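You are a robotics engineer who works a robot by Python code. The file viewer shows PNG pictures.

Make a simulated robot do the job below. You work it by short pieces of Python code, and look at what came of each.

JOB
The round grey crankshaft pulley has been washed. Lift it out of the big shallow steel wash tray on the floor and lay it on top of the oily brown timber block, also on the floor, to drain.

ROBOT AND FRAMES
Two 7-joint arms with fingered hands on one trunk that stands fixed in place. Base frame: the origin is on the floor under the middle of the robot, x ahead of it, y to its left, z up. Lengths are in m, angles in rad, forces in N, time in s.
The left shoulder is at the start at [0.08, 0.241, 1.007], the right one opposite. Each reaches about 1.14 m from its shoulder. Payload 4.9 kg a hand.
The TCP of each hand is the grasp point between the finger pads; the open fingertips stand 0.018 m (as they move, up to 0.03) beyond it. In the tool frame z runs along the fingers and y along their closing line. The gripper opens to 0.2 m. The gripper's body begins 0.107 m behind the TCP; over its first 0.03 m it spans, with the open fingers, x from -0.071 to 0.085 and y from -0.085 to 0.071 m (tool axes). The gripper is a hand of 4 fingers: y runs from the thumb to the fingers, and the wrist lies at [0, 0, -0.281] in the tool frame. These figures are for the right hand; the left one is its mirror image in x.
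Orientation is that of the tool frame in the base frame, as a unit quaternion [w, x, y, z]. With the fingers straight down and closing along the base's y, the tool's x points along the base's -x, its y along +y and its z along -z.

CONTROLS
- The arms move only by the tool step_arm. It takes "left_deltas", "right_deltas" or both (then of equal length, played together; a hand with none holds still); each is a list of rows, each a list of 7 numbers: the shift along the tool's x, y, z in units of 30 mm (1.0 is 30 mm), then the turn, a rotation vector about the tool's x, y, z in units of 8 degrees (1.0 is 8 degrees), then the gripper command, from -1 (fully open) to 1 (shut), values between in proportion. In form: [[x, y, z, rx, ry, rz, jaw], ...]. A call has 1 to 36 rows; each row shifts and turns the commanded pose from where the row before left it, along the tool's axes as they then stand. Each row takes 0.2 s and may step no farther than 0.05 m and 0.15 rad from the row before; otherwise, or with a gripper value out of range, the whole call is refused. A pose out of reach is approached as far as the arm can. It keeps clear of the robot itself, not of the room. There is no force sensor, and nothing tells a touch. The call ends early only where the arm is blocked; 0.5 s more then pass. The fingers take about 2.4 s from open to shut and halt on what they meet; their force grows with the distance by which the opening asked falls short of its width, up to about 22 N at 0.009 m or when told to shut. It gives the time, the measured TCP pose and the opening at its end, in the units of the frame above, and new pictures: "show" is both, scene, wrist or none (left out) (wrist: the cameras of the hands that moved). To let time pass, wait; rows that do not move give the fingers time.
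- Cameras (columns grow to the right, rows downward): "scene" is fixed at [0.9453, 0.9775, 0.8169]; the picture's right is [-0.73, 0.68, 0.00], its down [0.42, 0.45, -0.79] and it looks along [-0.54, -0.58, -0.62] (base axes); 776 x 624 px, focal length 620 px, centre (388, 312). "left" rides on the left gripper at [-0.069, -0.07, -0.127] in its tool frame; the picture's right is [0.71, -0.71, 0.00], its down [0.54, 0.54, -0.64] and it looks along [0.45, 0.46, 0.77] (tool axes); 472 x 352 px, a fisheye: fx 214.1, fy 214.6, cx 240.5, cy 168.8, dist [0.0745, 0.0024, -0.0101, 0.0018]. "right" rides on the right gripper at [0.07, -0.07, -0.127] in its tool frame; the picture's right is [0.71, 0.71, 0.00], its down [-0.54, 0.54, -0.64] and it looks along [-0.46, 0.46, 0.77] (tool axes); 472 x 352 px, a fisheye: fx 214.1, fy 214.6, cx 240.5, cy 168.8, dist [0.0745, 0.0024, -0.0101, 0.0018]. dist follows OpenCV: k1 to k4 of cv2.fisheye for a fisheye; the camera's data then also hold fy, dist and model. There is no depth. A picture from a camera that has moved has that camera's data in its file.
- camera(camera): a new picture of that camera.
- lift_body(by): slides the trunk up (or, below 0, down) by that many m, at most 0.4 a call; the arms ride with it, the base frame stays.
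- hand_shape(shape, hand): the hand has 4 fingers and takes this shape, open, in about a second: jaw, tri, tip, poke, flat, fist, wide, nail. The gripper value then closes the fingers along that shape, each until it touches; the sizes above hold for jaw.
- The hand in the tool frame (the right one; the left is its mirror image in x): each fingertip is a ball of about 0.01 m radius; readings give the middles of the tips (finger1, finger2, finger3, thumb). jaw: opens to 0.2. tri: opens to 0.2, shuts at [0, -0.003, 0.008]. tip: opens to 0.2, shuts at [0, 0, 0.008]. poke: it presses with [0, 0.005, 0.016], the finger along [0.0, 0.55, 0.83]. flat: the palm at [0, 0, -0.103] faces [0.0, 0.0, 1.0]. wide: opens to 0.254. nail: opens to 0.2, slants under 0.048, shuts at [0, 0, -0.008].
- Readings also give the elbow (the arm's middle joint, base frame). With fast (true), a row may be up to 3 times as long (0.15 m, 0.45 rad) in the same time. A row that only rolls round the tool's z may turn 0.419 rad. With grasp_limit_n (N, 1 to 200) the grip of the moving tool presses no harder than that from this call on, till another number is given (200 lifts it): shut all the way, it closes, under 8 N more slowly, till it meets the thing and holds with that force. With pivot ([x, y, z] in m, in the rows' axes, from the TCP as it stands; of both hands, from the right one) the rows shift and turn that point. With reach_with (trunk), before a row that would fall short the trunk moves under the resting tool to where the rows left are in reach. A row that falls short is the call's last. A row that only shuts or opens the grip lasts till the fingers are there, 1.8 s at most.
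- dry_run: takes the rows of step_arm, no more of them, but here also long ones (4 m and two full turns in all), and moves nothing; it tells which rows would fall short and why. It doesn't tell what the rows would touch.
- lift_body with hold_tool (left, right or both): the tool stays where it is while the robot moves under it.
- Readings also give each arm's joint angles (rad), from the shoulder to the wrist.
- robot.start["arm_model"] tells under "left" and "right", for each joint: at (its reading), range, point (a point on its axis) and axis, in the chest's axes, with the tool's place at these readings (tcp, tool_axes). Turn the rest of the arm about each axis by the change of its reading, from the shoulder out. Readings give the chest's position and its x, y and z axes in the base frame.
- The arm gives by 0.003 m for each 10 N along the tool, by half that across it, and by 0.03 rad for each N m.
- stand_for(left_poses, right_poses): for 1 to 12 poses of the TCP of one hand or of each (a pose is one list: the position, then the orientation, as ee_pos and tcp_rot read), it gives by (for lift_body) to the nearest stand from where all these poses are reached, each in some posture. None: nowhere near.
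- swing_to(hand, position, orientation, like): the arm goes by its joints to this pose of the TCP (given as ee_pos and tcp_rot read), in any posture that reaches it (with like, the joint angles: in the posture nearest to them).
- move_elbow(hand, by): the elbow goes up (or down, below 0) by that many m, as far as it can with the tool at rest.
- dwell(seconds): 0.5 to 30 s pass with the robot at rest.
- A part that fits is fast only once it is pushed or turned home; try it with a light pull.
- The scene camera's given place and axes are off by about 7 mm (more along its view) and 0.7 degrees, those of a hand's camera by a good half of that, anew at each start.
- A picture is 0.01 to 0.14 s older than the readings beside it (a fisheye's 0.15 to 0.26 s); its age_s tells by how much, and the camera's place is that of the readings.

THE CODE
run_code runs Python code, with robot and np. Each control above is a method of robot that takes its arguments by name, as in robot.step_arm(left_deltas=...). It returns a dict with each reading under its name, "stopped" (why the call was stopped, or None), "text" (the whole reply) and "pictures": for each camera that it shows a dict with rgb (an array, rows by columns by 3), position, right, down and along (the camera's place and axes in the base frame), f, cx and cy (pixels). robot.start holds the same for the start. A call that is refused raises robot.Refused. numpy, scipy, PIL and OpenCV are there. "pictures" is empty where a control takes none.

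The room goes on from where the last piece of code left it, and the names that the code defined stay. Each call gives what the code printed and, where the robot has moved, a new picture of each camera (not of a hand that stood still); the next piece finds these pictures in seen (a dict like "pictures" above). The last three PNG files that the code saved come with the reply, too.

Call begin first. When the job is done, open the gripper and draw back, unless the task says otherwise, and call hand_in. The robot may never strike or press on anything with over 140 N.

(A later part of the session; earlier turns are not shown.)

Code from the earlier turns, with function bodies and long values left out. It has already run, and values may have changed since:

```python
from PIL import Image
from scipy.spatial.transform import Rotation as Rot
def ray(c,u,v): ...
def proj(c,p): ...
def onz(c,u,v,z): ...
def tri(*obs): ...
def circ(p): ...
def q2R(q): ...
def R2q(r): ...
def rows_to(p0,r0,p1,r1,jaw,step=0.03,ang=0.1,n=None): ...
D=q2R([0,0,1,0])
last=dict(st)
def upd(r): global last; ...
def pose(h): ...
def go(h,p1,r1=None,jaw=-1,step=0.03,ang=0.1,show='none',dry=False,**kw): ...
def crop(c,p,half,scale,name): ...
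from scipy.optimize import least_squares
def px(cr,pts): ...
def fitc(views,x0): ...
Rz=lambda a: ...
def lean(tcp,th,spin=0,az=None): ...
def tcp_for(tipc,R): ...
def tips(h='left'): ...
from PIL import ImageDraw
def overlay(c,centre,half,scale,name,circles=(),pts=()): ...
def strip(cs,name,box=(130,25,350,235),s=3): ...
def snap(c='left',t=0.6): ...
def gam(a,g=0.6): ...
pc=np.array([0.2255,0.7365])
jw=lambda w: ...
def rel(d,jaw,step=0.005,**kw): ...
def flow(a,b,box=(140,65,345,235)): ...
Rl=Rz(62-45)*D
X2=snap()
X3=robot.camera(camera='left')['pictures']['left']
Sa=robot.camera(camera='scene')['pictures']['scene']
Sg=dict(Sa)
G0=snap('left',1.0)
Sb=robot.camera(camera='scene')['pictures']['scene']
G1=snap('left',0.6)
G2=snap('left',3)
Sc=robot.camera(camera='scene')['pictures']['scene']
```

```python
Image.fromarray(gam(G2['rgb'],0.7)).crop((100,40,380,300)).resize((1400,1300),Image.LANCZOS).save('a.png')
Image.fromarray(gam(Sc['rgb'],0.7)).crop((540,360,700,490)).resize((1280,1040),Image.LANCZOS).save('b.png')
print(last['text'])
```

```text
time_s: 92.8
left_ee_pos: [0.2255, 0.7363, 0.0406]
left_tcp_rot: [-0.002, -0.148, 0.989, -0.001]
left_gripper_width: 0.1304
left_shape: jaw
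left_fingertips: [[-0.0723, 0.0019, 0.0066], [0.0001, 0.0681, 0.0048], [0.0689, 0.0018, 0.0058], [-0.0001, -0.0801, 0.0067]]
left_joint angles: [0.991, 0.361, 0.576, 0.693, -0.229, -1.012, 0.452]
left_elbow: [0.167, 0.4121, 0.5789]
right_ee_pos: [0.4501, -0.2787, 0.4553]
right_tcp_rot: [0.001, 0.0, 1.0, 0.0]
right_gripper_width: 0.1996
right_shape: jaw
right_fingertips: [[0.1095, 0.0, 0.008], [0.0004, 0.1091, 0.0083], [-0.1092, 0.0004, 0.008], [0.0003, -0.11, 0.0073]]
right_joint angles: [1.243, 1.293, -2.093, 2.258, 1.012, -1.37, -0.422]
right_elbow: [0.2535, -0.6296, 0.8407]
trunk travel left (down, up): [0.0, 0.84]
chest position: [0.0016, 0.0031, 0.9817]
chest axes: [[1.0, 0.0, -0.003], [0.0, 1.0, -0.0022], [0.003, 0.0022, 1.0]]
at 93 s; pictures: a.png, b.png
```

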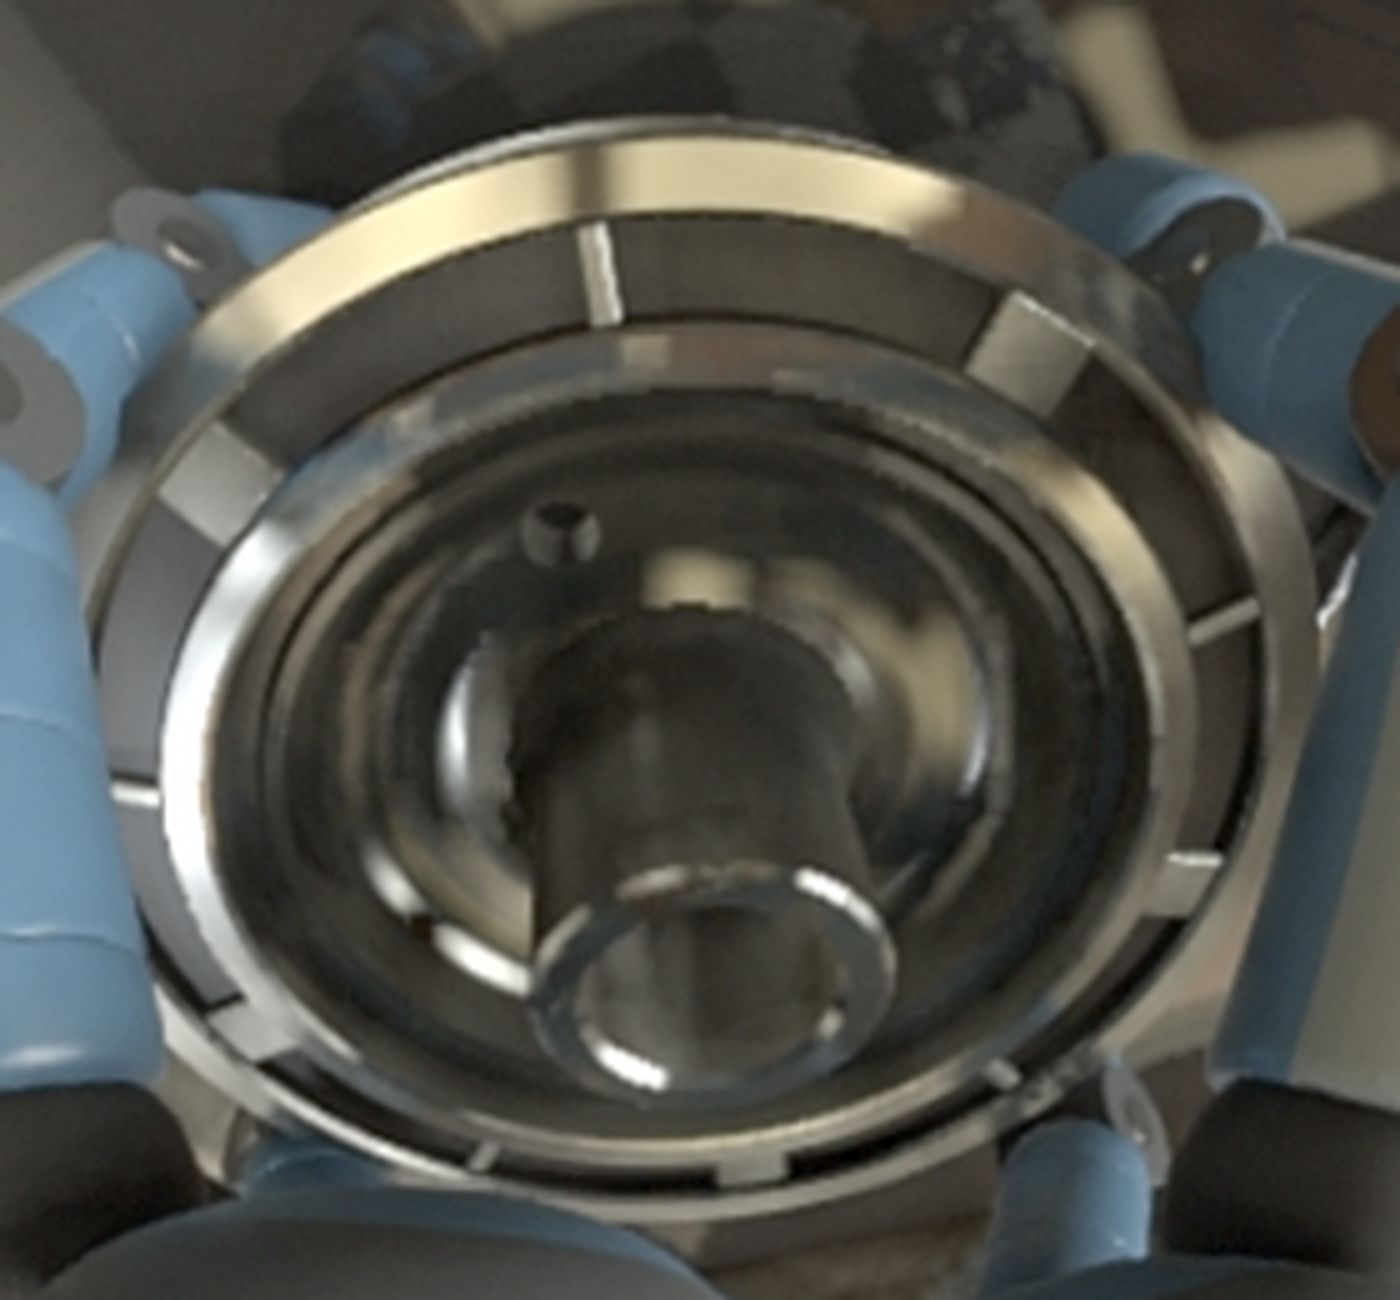

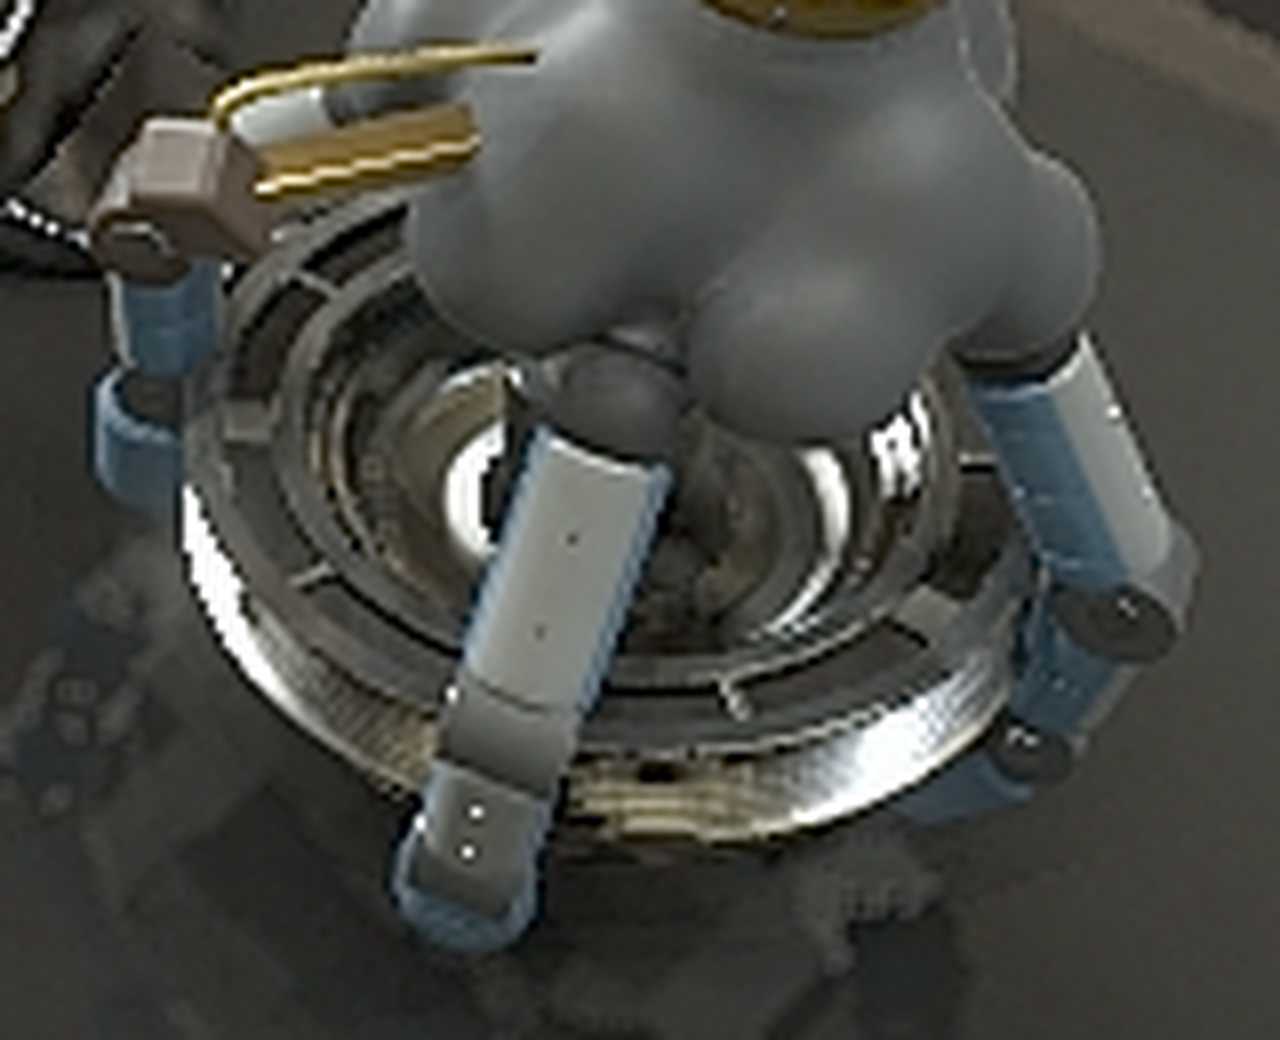

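```python
def fitpose(c,uv,hub=None,Rs=0.067,hh=0.019,x0=None,free=False):
    idx=[i for i,q in enumerate(uv) if q is not None]
    U=np.array([uv[i] for i in idx])
    o,d=ray(c,*U.mean(0)); p0=o+d*0.14
    best=None
    for sgn in (1,-1):
      for a0 in np.arange(0,6.28,1.0):
        def f(x):
            R=Rot.from_rotvec([x[3],x[4],0]); a=x[5]+sgn*np.array(idx)*np.pi/5
            r_,h_=(x[6],x[7]) if free else (Rs,hh)
            Pm=x[:3]+R.apply(np.c_[r_*np.cos(a),r_*np.sin(a),0*a])
            e=(proj(c,Pm)-U).ravel()
            if hub is not None: e=np.r_[e,proj(c,x[:3]+R.apply([0,0,h_]))-hub]
            if free: e=np.r_[e,1e4*(x[2]-0.053)]
            return e
        s=least_squares(f,[*p0,0,0,a0]+([Rs,hh] if free else []))
        if best is None or s.cost<best.cost-1e-6: best=s
    x=best.x;n=Rot.from_rotvec([x[3],x[4],0]).apply([0,0,1])
    return x[:3],n,np.std(best.fun),x[6:]
uvX2=px((79,13,4),[(593,262),(864,327),(992,505),(952,675),(831,793),(662,833),(490,812),(343,715),(277,557),(352,370)])
cal=fitpose(X2,uvX2,px((79,13,4),[(638,698)])[0],free=True);print(cal)
RS,HH=cal[3]
uvG=px((100,40,5),[(600,275),(1030,355),(1225,622),(1180,885),(1003,1075),(752,1165),(483,1158),(245,1030),None or (125,795),(220,485)])
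c_,n_,e_,_=fitpose(G2,uvG,px((100,40,5),[(712,983)])[0],RS,HH)
p,r=pose('left')
print(c_,n_,e_,'tilt',np.degrees(np.arccos(n_[2])),'toward az',np.degrees(np.arctan2(n_[1],n_[0])))
print('in tool',r.inv().apply(c_-p),r.inv().apply(n_))
```

```text
(array([0.2258, 0.7377, 0.053 ]), array([ 0.0057,  0.0078, -1.    ]), np.float64(0.4384963510240107), array([-0.0655, -0.0196]))
[0.2278 0.7367 0.0903] [-0.1135  0.1647 -0.9798] 0.47457438569086424 tilt 168.4627734946807 toward az 124.57008060441744
in tool [-0.0021 -0.0004 -0.0497] [0.0561 0.1921 0.9798]
at 93 s; pictures: none, as the robot has not moved
```

```python
rel([0,0,-0.015],1,0.003)
upd(robot.dwell(seconds=0.5));print(pose('left')[0],tips()[:,2])
fr=[]
for w in (0.118,0.124,0.130,0.136,0.142,0.148,0.154,0.162):
    upd(robot.step_arm(left_deltas=[[0,0,0,0,0,0,jw(w)]]*2))
    fr.append(snap('left',0.5))
    print(w,last['left_gripper_width'],np.round(np.linalg.norm(np.array(last['left_fingertips'])[:,:2],axis=1),4),pose('left')[0])
strip(fr[:4],'a.png',(110,45,380,295),2);strip(fr[4:],'b.png',(110,45,380,295),2)
```

```text
left at [0.2274 0.7375 0.0245] err [ 0.0019  0.0012 -0.0011] rot err 0.11 w 0.1304
[0.2275 0.7371 0.0247] [0.0178 0.0198 0.0192 0.0181]
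0.118 0.1303 [0.0723 0.0681 0.0689 0.0801] [0.2275 0.737  0.0247]
0.124 0.1306 [0.0723 0.0688 0.0691 0.0808] [0.2275 0.737  0.0247]
0.13 0.1343 [0.0741 0.0724 0.0742 0.0811] [0.2267 0.7374 0.022 ]
0.136 0.1365 [0.0752 0.076  0.0746 0.0783] [0.2279 0.737  0.0229]
0.142 0.1463 [0.0829 0.0861 0.0833 0.0817] [0.2275 0.7374 0.023 ]
0.148 0.1498 [0.084  0.0868 0.0836 0.0827] [0.2282 0.7342 0.023 ]
0.154 0.1556 [0.0866 0.0884 0.0868 0.0869] [0.2275 0.7367 0.025 ]
0.162 0.162 [0.0901 0.0914 0.0907 0.091 ] [0.2269 0.7372 0.0262]
at 107 s; pictures: scene, left
```

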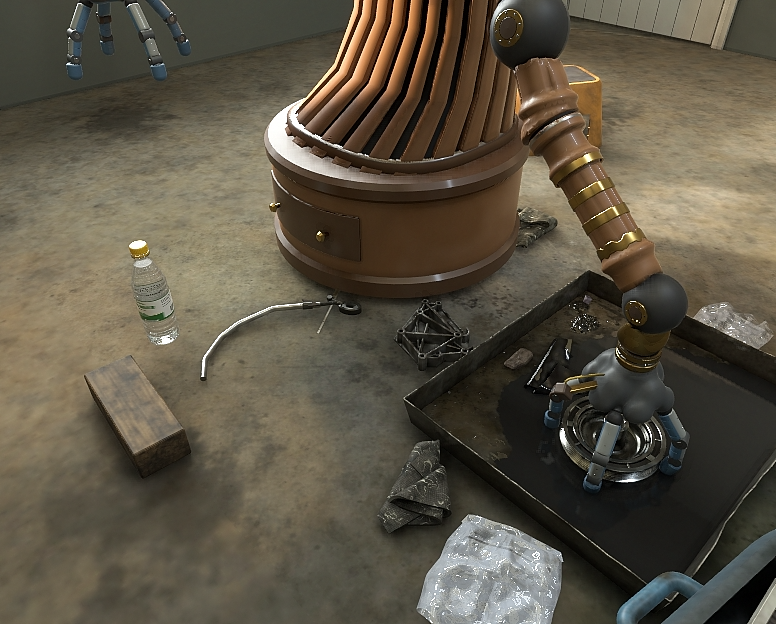

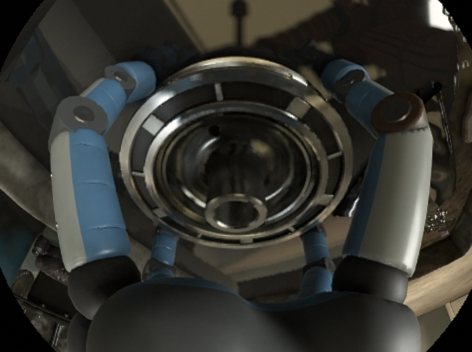

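```python
def grid(cs,name,box=(110,45,380,295),s=2,nc=4):
    ims=[np.array(Image.fromarray(c['rgb']).crop(box).resize(((box[2]-box[0])*s,(box[3]-box[1])*s),Image.LANCZOS)) for c in cs]
    while len(ims)%nc: ims.append(0*ims[0])
    Image.fromarray(np.vstack([np.hstack(ims[i:i+nc]) for i in range(0,len(ims),nc)])).save(name)
grid(fr,'g.png')
Image.fromarray(gam(fr[-1]['rgb'],0.7)).crop((100,40,380,300)).resize((1400,1300),Image.LANCZOS).save('h.png')
```

```text
at 107 s; pictures: h.png
```

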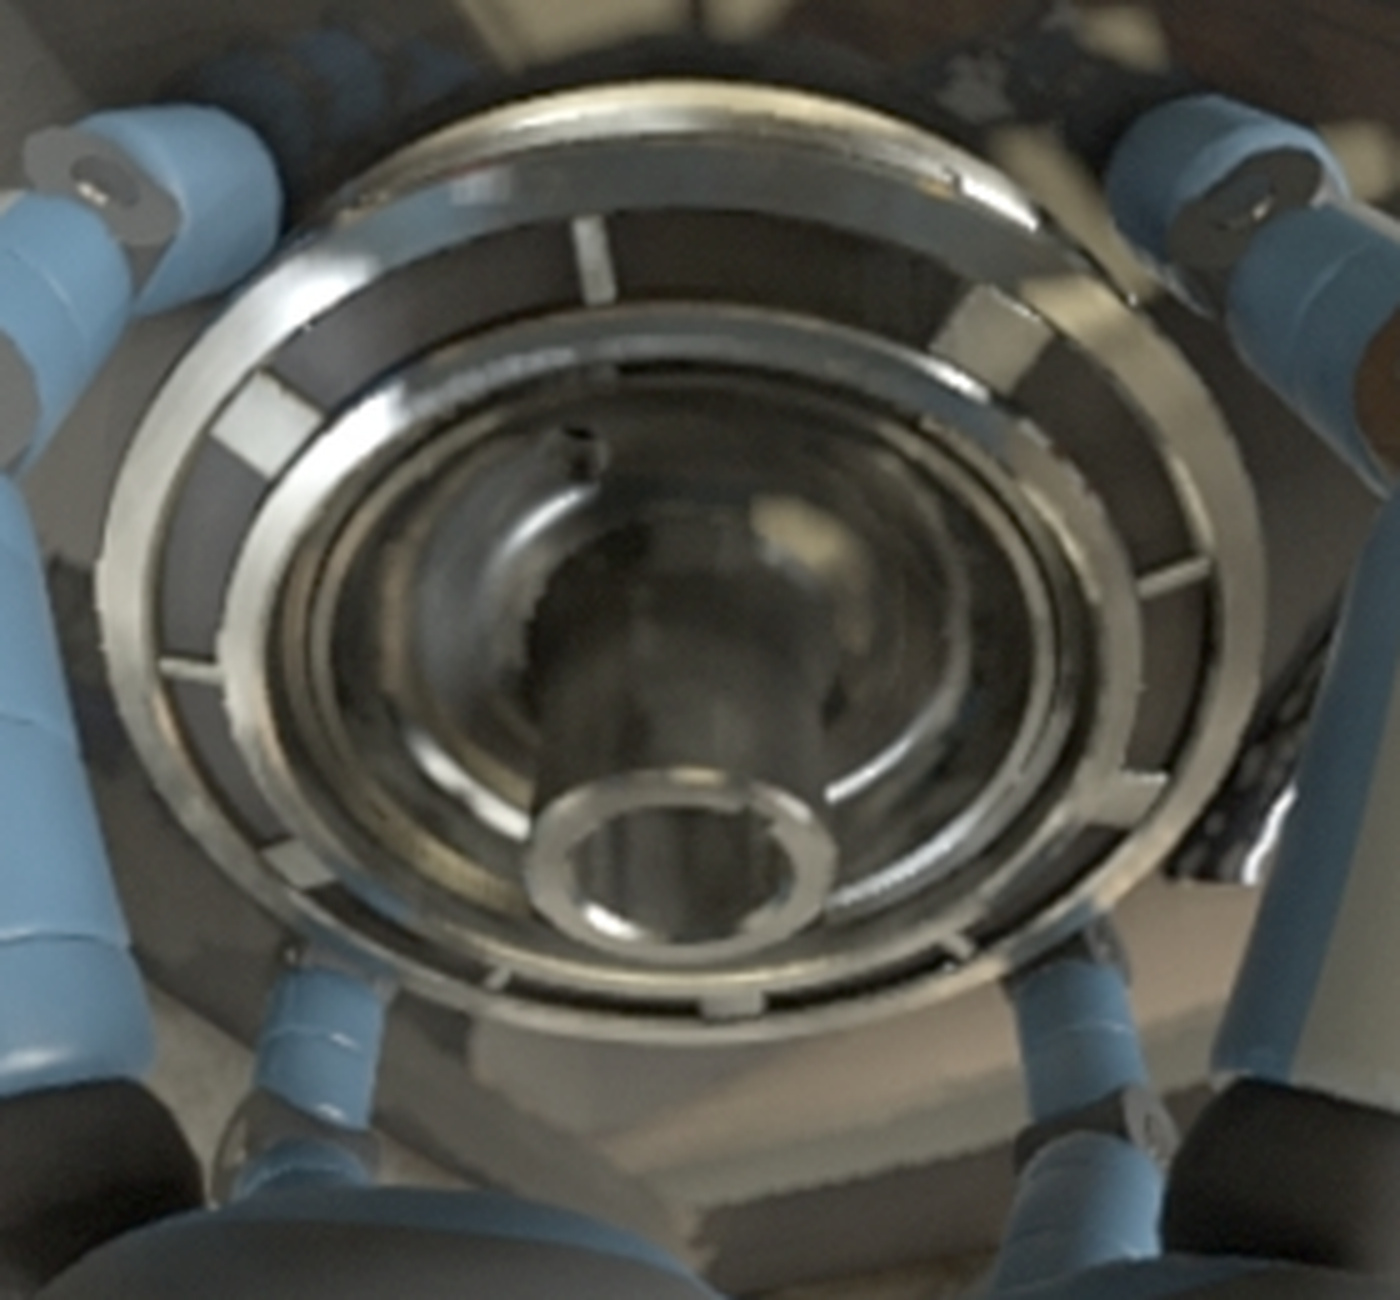

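View /workdir/runs/start0/g.png

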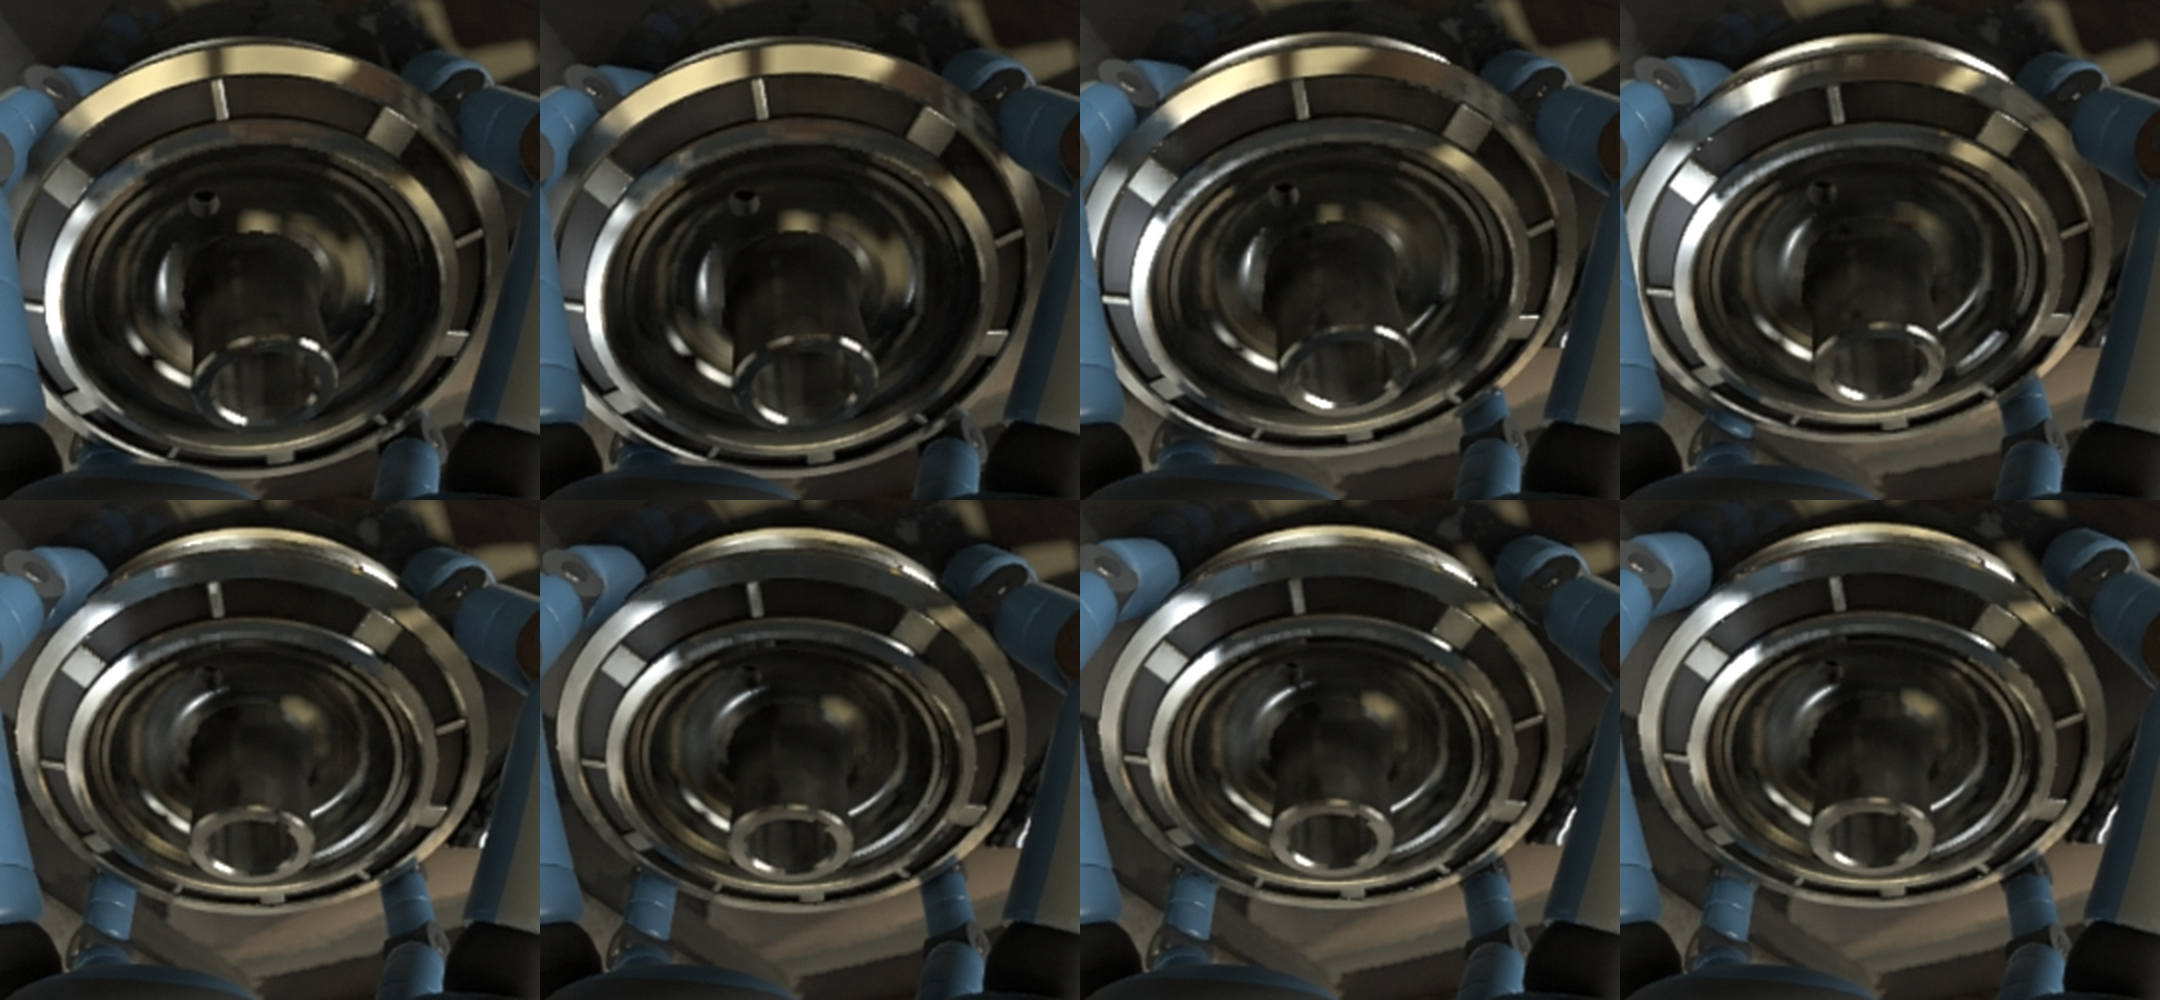

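```python
from scipy.optimize import minimize
from scipy.ndimage import map_coordinates, gaussian_filter
uvh=px((100,40,5),[(594,260),(990,338),(1175,578),(1125,795),(953,943),(732,1003),(497,980),(297,865),(192,670),(268,425)])
c_,n_,e_,_=fitpose(fr[-1],uvh,px((100,40,5),[(681,865)])[0],RS,HH);print(c_,n_,e_)
AN=np.linspace(0,2*np.pi,120,endpoint=False)
def ring(x,r,h):
    return x[:3]+Rot.from_rotvec([x[3],x[4],0]).apply(np.c_[r*np.cos(AN),r*np.sin(AN),h+0*AN])
def samp(I,c,P_):
    q=proj(c,P_);return map_coordinates(I,[q[:,1],q[:,0]],order=1,mode='nearest')
def lum(c,s=0.6): return gaussian_filter(np.log(c['rgb'].astype(float).mean(2)+15),s)
I=lum(fr[-1]);x=np.r_[c_,0,0]
print([(round(r,4),round(float(np.median(samp(I,fr[-1],ring(x,r+.0007,0))-samp(I,fr[-1],ring(x,r-.0007,0)))),2)) for r in np.arange(0.052,0.083,0.001)])
print([(round(r,4),round(float(np.median(samp(I,fr[-1],ring(x,r+.0007,.0196))-samp(I,fr[-1],ring(x,r-.0007,.0196)))),2)) for r in np.arange(0.010,0.022,0.001)])
pc=c_[:2].copy()
p,_=pose('left')
go('left',[*pc,0.0245],None,jaw=jw(0.166),step=0.002)
upd(robot.step_arm(left_deltas=[[0,0,0,0,0,0,jw(w)] for w in (0.160,0.155,0.150,0.145,0.140)]))
H0=snap('left',0.8);H0p=pose('left')
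def fing(): return last['left_gripper_width'],np.round(np.linalg.norm(np.array(last['left_fingertips'])[:,:2],axis=1),4),np.array(last['left_fingertips'])[:,2],pose('left')[0]
print(fing())
rel([0,0,0.014],jw(0.140),0.002)
H1=snap('left',0.8);H1p=pose('left');print(fing())
H2=snap('left',2.5);print(fing())
grid([H0,H1,H2],'g.png',nc=3)
Image.open('g.png').save('i.png')
```

```text
[0.2263 0.7403 0.0534] [ 0.0036  0.007  -1.    ] 0.41847593582877857
[(np.float64(0.052), -0.01), (np.float64(0.053), 0.03), (np.float64(0.054), 0.23), (np.float64(0.055), 0.48), (np.float64(0.056), 0.28), (np.float64(0.057), 0.11), (np.float64(0.058), 0.0), (np.float64(0.059), -0.03), (np.float64(0.06), -0.15), (np.float64(0.061), -0.21), (np.float64(0.062), -0.14), (np.float64(0.063), -0.03), (np.float64(0.064), -0.02), (np.float64(0.065), -0.03), (np.float64(0.066), -0.04), (np.float64(0.067), -0.05), (np.float64(0.068), -0.03), (np.float64(0.069), 0.07), (np.float64(0.07), 0.47), (np.float64(0.071), 0.44), (np.float64(0.072), 0.22), (np.float64(0.073), 0.03), (np.float64(0.074), 0.01), (np.float64(0.075), 0.01), (np.float64(0.076), -0.02), (np.float64(0.077), -0.09), (np.float64(0.078), -0.13), (np.float64(0.079), -0.14), (np.float64(0.08), -0.13), (np.float64(0.081), -0.06), (np.float64(0.082), -0.01), (np.float64(0.083), 0.01)]
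[(np.float64(0.01), 0.07), (np.float64(0.011), 0.08), (np.float64(0.012), 0.14), (np.float64(0.013), 0.22), (np.float64(0.014), 0.17), (np.float64(0.015), 0.1), (np.float64(0.016), -0.0), (np.float64(0.017), -0.14), (np.float64(0.018), -0.08), (np.float64(0.019), -0.06), (np.float64(0.02), -0.05), (np.float64(0.021), -0.02)]
left at [0.2268 0.7416 0.0227] err [ 0.0005  0.0013 -0.0018] rot err 0.11 w 0.1646
(0.145, array([0.0817, 0.0839, 0.0834, 0.0845]), array([0.0078, 0.007 , 0.0081, 0.008 ]), array([0.2267, 0.7414, 0.0225]))
left at [0.2263 0.7399 0.0326] err [-0.0004 -0.0015 -0.0039] rot err 0.86 w 0.1453
(0.1452, array([0.0809, 0.0806, 0.0851, 0.0813]), array([0.0084, 0.0086, 0.0085, 0.0076]), array([0.2263, 0.7399, 0.0325]))
(0.1452, array([0.0809, 0.0806, 0.0851, 0.0813]), array([0.0084, 0.0086, 0.0085, 0.0076]), array([0.2263, 0.7399, 0.0325]))
at 116 s; pictures: scene, left, g.png, i.png
```

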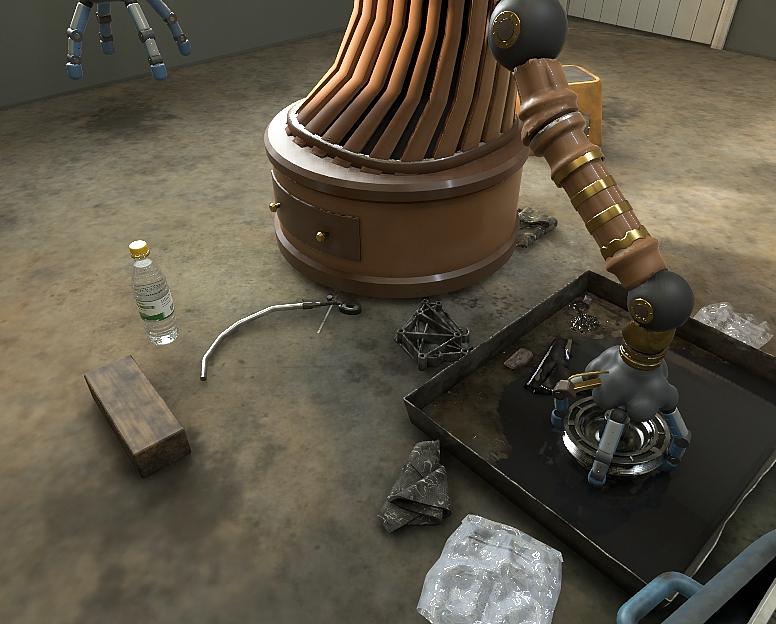

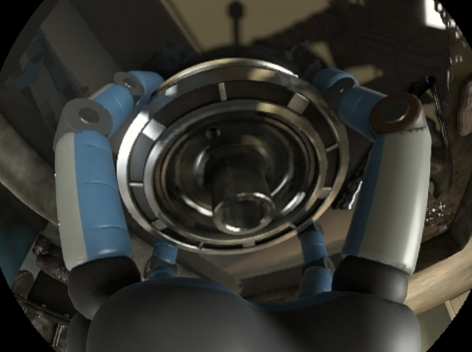

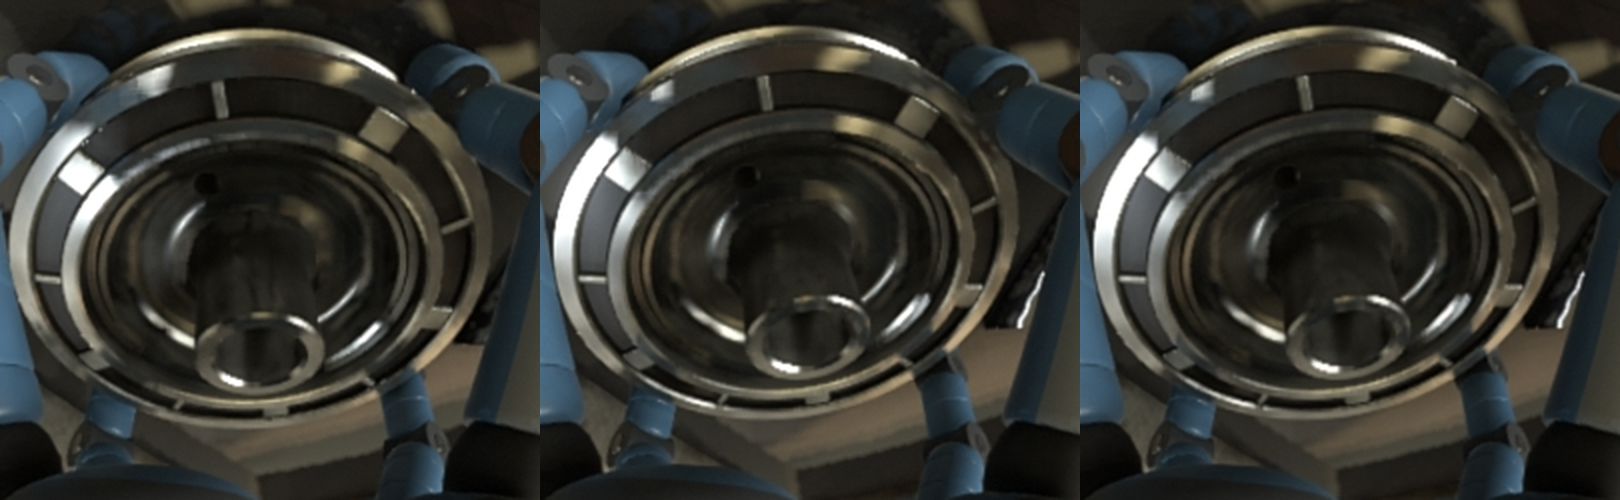

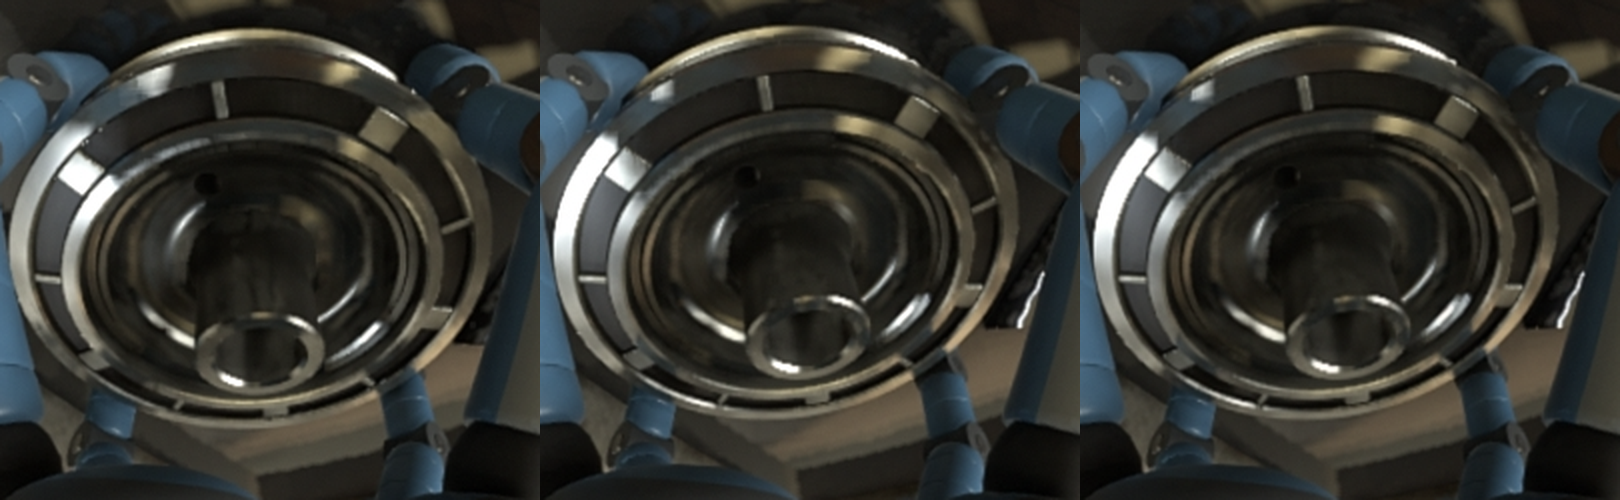

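```python
EDG=[(0.055,0,1),(0.061,0,-1),(0.0705,0,1.5),(0.0788,0,-0.5),(0.013,0.0196,0.5),(0.0175,0.0196,-0.3)]
def fitedge(c,x0,ntry=12,seed=0):
    rng=np.random.default_rng(seed)
    sc_=np.array([.002,.002,.003,.05,.05])
    best=None
    Is=[(lum(c,1.5),0.0014),(lum(c,0.6),0.0007)]
    def cost(y,I,d):
        x=y*sc_;s=0
        for r,h,w in EDG:
            g=samp(I,c,ring(x,r+d,h))-samp(I,c,ring(x,r-d,h))
            s+=abs(w)*np.mean(np.tanh(2.5*np.sign(w)*g))
        return -s
    for t in range(ntry):
        y=np.array(x0)/sc_+(rng.normal(size=5)*1.3 if t else 0)
        for I,d in Is:
            s=minimize(cost,y,args=(I,d),method='Nelder-Mead',options=dict(initial_simplex=np.vstack([y,y+0.6*np.eye(5)]),xatol=0.02,fatol=1e-3));y=s.x
        if best is None or s.fun<best.fun:best=s
    return best.x*sc_,best.fun
def report(c,ps,x0=None,name=None,ntry=10):
    p,r=ps
    if x0 is None:
        n=r.apply([0,0,-1]);ax=np.cross([0,0,1],n)
        x0=np.r_[p+n*0.032,ax[:2]]
    x,f=fitedge(c,x0,ntry)
    n=Rot.from_rotvec([x[3],x[4],0]).apply([0,0,1])
    nt=r.inv().apply(n)
    print('top centre',x[:3],'tilt %.1f toward az %.0f'%(np.degrees(np.arccos(n[2])),np.degrees(np.arctan2(n[1],n[0]))),'| tool',r.inv().apply(x[:3]-p),'n',nt,'rel tilt %.1f'%np.degrees(np.arccos(-nt[2])),'score %.2f'%f)
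    if name:
        im=Image.fromarray(gam(c['rgb'],0.7)).crop((100,40,380,300)).resize((1120,1040),Image.LANCZOS);d=ImageDraw.Draw(im)
        for rr,h,w in EDG:
            for q in proj(c,ring(x,rr,h))[::2]:
                q=(q-[100,40]+.5)*4-.5;d.ellipse([*(q-1.5),*(q+1.5)],fill='red')
        im.save(name)
    return x
x=report(H0,H0p,name='j.png');x=report(H2,H1p,name='k.png')
```

```text
top centre [0.2252 0.7433 0.0586] tilt 4.2 toward az -82 | tool [ 0.0008  0.0023 -0.0361] n [ 0.0108 -0.0712 -0.9974] rel tilt 4.1 score -2.82
top centre [0.2251 0.7418 0.063 ] tilt 8.0 toward az -101 | tool [ 0.0008  0.0018 -0.0306] n [ 0.0709 -0.1338 -0.9885] rel tilt 8.7 score -2.86
at 116 s; pictures: j.png, k.png
```

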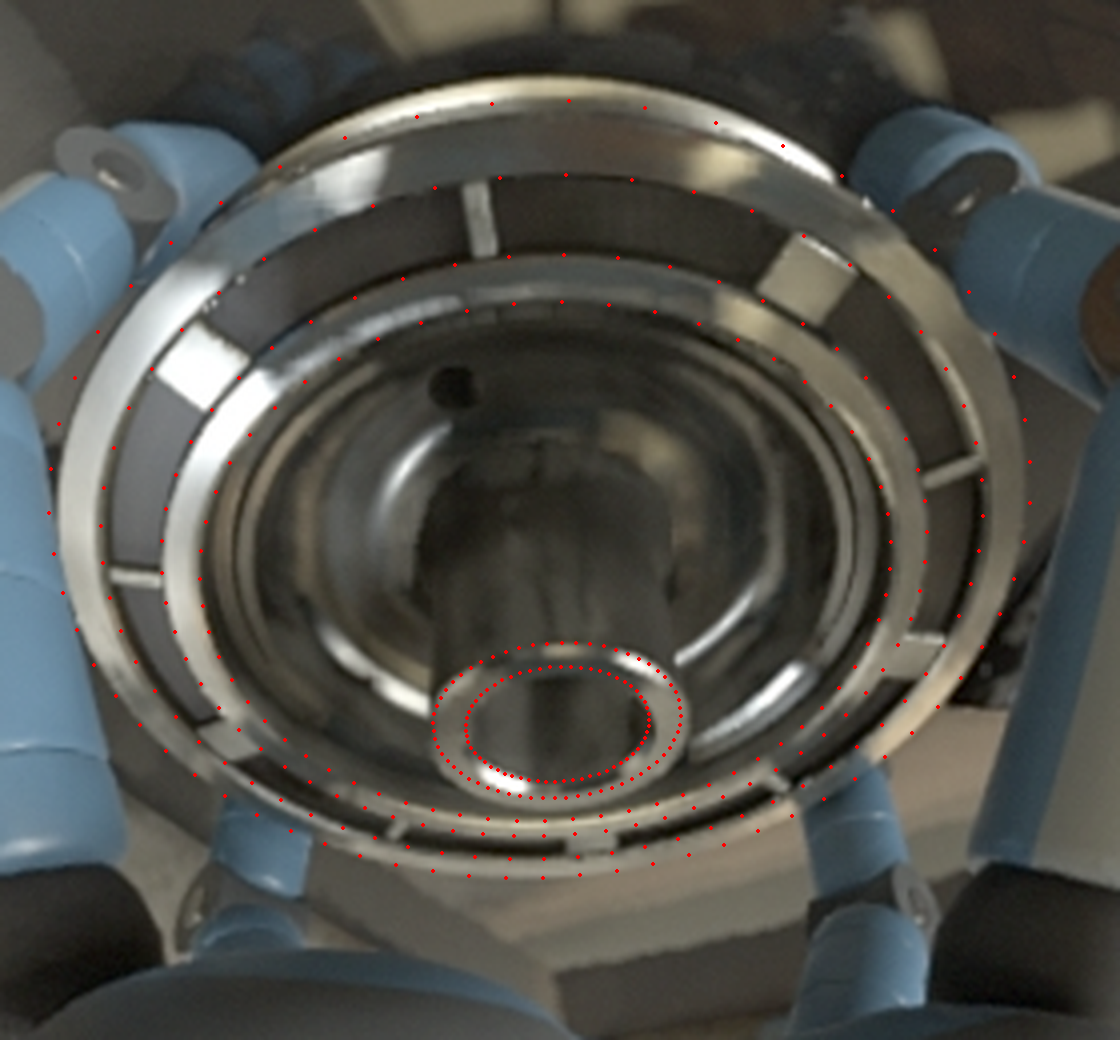

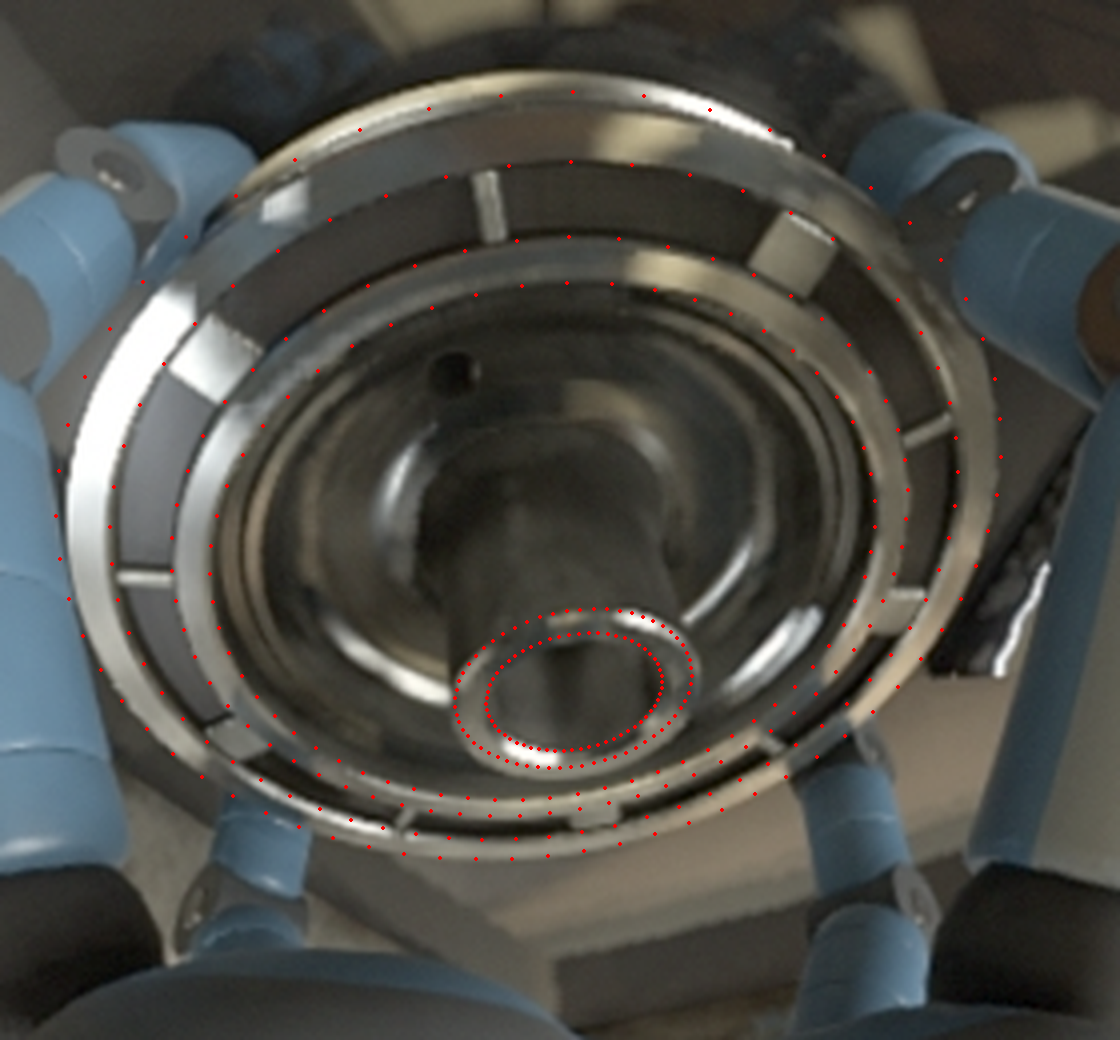

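```python
for i in (2,3):
    pp=(np.array([0.2275,0.7372,0.0225]),Rl); report(fr[i],pp,ntry=6)
rel([0,0,-0.013],jw(0.140),0.002)
upd(robot.step_arm(left_deltas=[[0,0,0,0,0,0,jw(w)] for w in (0.145,0.150,0.156,0.166)]))
X=snap('left',0.6);print(fing());x=report(X,pose('left'),ntry=6)
p,_=pose('left')
go('left',[x[0],x[1],0.023],None,jaw=jw(0.166),step=0.002)
upd(robot.step_arm(left_deltas=[[0,0,0,0,0,0,jw(w)] for w in (0.160,0.155,0.150)]+[[0,0,0,0,0,0,1]]))
X=snap('left',1.0);print(fing());x=report(X,pose('left'),x0=np.r_[pose('left')[0]+[0,0,0.042],0,0],ntry=12)
rel([0,0,0.016],1,0.002)
X=snap('left',1.0);print(fing());x=report(X,pose('left'),x0=x+[0,0,0.018,0,0],name='j.png')
```

```text
top centre [0.2242 0.7404 0.0559] tilt 5.3 toward az -24 | tool [ 0.0023  0.004  -0.0334] n [-0.0696 -0.0603 -0.9958] rel tilt 5.3 score -1.24
top centre [0.2239 0.7426 0.0528] tilt 2.8 toward az 3 | tool [ 0.0019  0.0062 -0.0303] n [-0.0474 -0.0118 -0.9988] rel tilt 2.8 score -1.35
left at [0.2263 0.7384 0.0241] err [ 0.     -0.0015  0.0046] rot err 0.0 w 0.1431
(0.1618, array([0.0922, 0.0931, 0.0914, 0.0918]), array([0.0083, 0.0086, 0.0081, 0.0078]), array([0.2263, 0.7397, 0.0233]))
top centre [0.2256 0.7444 0.0537] tilt 0.5 toward az 155 | tool [-0.0006  0.0047 -0.0304] n [ 0.0105  0.0065 -0.9999] rel tilt 0.7 score -2.97
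left at [0.2252 0.7449 0.0234] err [-0.0004  0.0005  0.0004] rot err 0.0 w 0.1619
(0.1349, array([0.0746, 0.0785, 0.076 , 0.0789]), array([0.0066, 0.0072, 0.0071, 0.0077]), array([0.2259, 0.7436, 0.0221]))
top centre [0.2263 0.747  0.0624] tilt 7.6 toward az -72 | tool [-0.0013  0.0031 -0.0403] n [-0.0012 -0.1343 -0.9909] rel tilt 7.7 score -2.83
left at [0.2261 0.7428 0.04  ] err [ 0.0002 -0.0008  0.0019] rot err 0.16 w 0.1349
(0.1349, array([0.0746, 0.0785, 0.0752, 0.0789]), array([0.0066, 0.0072, 0.0073, 0.0077]), array([0.2261, 0.7432, 0.0404]))
top centre [0.2264 0.7486 0.081 ] tilt 7.5 toward az -73 | tool [-0.0018  0.0049 -0.0407] n [ 0.0016 -0.1336 -0.991 ] rel tilt 7.7 score -2.78
at 133 s; pictures: scene, left, j.png
```

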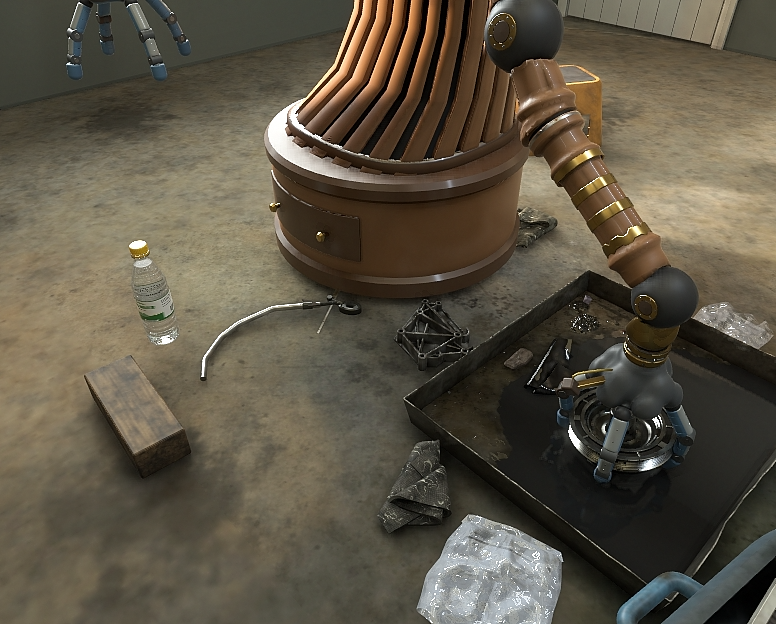

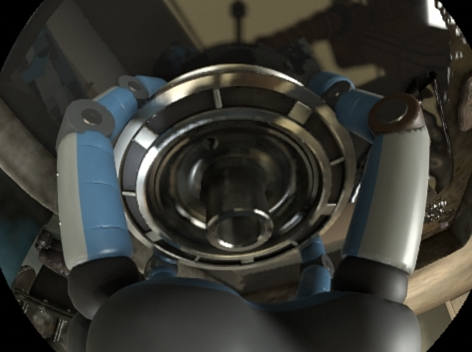

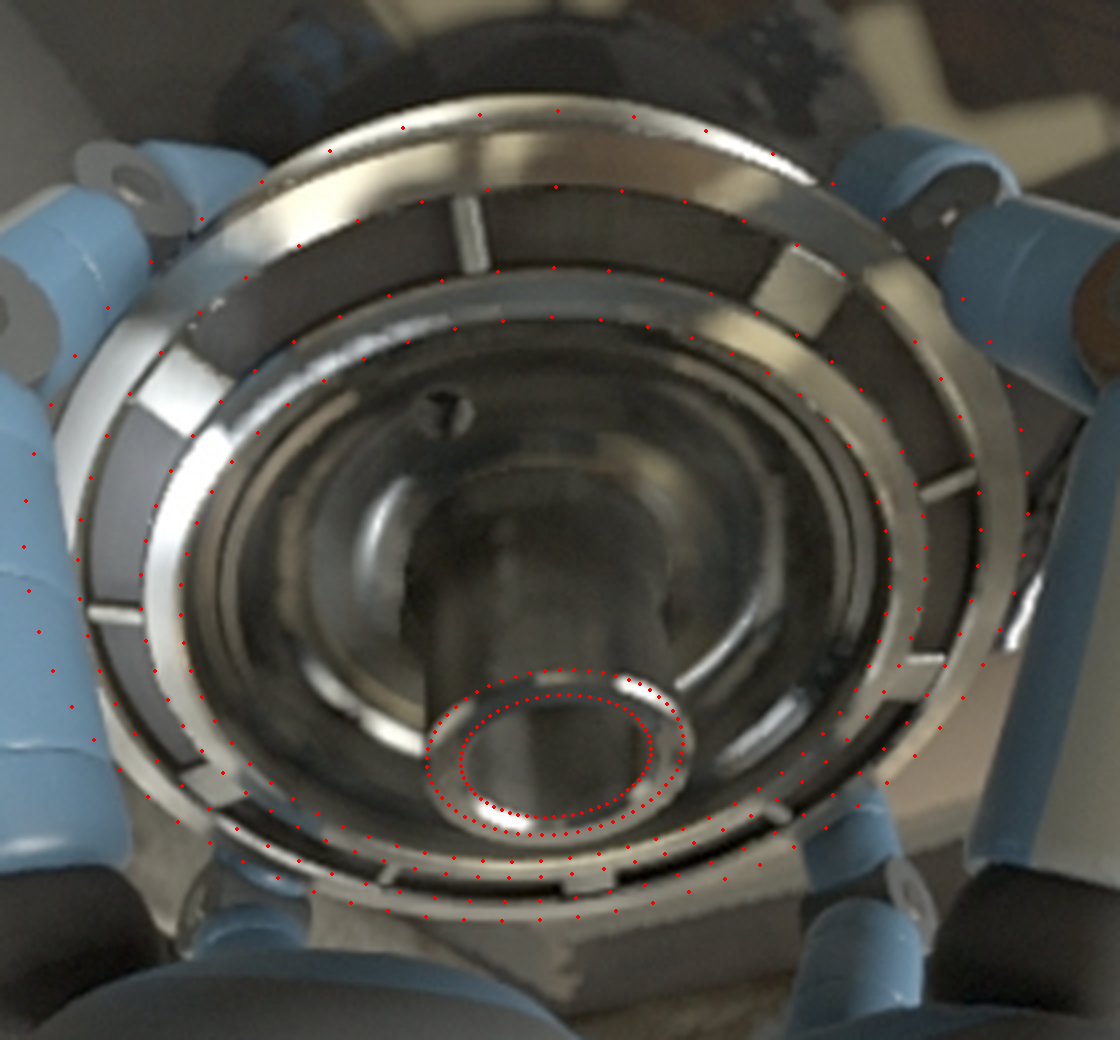

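```python
inh_c=np.array([-0.0018,0.0049,-0.0407]);inh_n=np.array([0.0016,-0.1336,-0.991])
def check(name=None,t=0.6):
    global inh_c,inh_n,Xc
    Xc=snap('left',t);p,r=pose('left')
    n=r.apply(inh_n);ax=np.cross([0,0,1],n);ax=ax/np.linalg.norm(ax)*np.arccos(n[2]/np.linalg.norm(n))
    x=report(Xc,(p,r),x0=np.r_[p+r.apply(inh_c),ax[:2]],name=name,ntry=6)
    inh_c=r.inv().apply(x[:3]-p);inh_n=r.inv().apply(Rot.from_rotvec([x[3],x[4],0]).apply([0,0,1]))
    print(fing());return x
rel([0,0,0.03],1,0.005);x=check()
def tiltR(az,th): return Rz(az)*Rot.from_euler('y',-th,degrees=True)*Rz(-az)
go('left',[0.245,0.735,0.10],tiltR(19,22)*Rl,jaw=1,step=0.006,ang=0.03)
x=check('j.png',1.5)
Sx=robot.camera(camera='scene')['pictures']['scene'];Sg=dict(Sx);Sg['rgb']=gam(Sx['rgb'],0.6)
crop(Sg,x[:3]-[0,0,0.03],90,6,'k.png')
```

```text
left at [0.2254 0.7445 0.0694] err [-0.0007  0.0013 -0.001 ] rot err 0.0 w 0.1349
top centre [0.2253 0.7493 0.1123] tilt 7.6 toward az -72 | tool [-0.0013  0.0048 -0.0427] n [-0.001  -0.1358 -0.9907] rel tilt 7.8 score -2.76
(0.1349, array([0.0746, 0.0785, 0.0758, 0.0789]), array([0.0066, 0.0072, 0.0079, 0.0077]), array([0.2254, 0.7441, 0.0696]))
left at [0.245  0.7363 0.0995] err [ 0.      0.0013 -0.0005] rot err 0.41 w 0.1348
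top centre [0.2288 0.7348 0.1392] tilt 23.5 toward az -142 | tool [-0.0006  0.0041 -0.0423] n [ 0.0008 -0.1323 -0.9912] rel tilt 7.6 score -2.80
(0.1348, array([0.074 , 0.0766, 0.0762, 0.0789]), array([0.0078, 0.0069, 0.0061, 0.0077]), array([0.2445, 0.7358, 0.0997]))
k.png 528 317 6
at 140 s; pictures: scene, left, j.png, k.png
```

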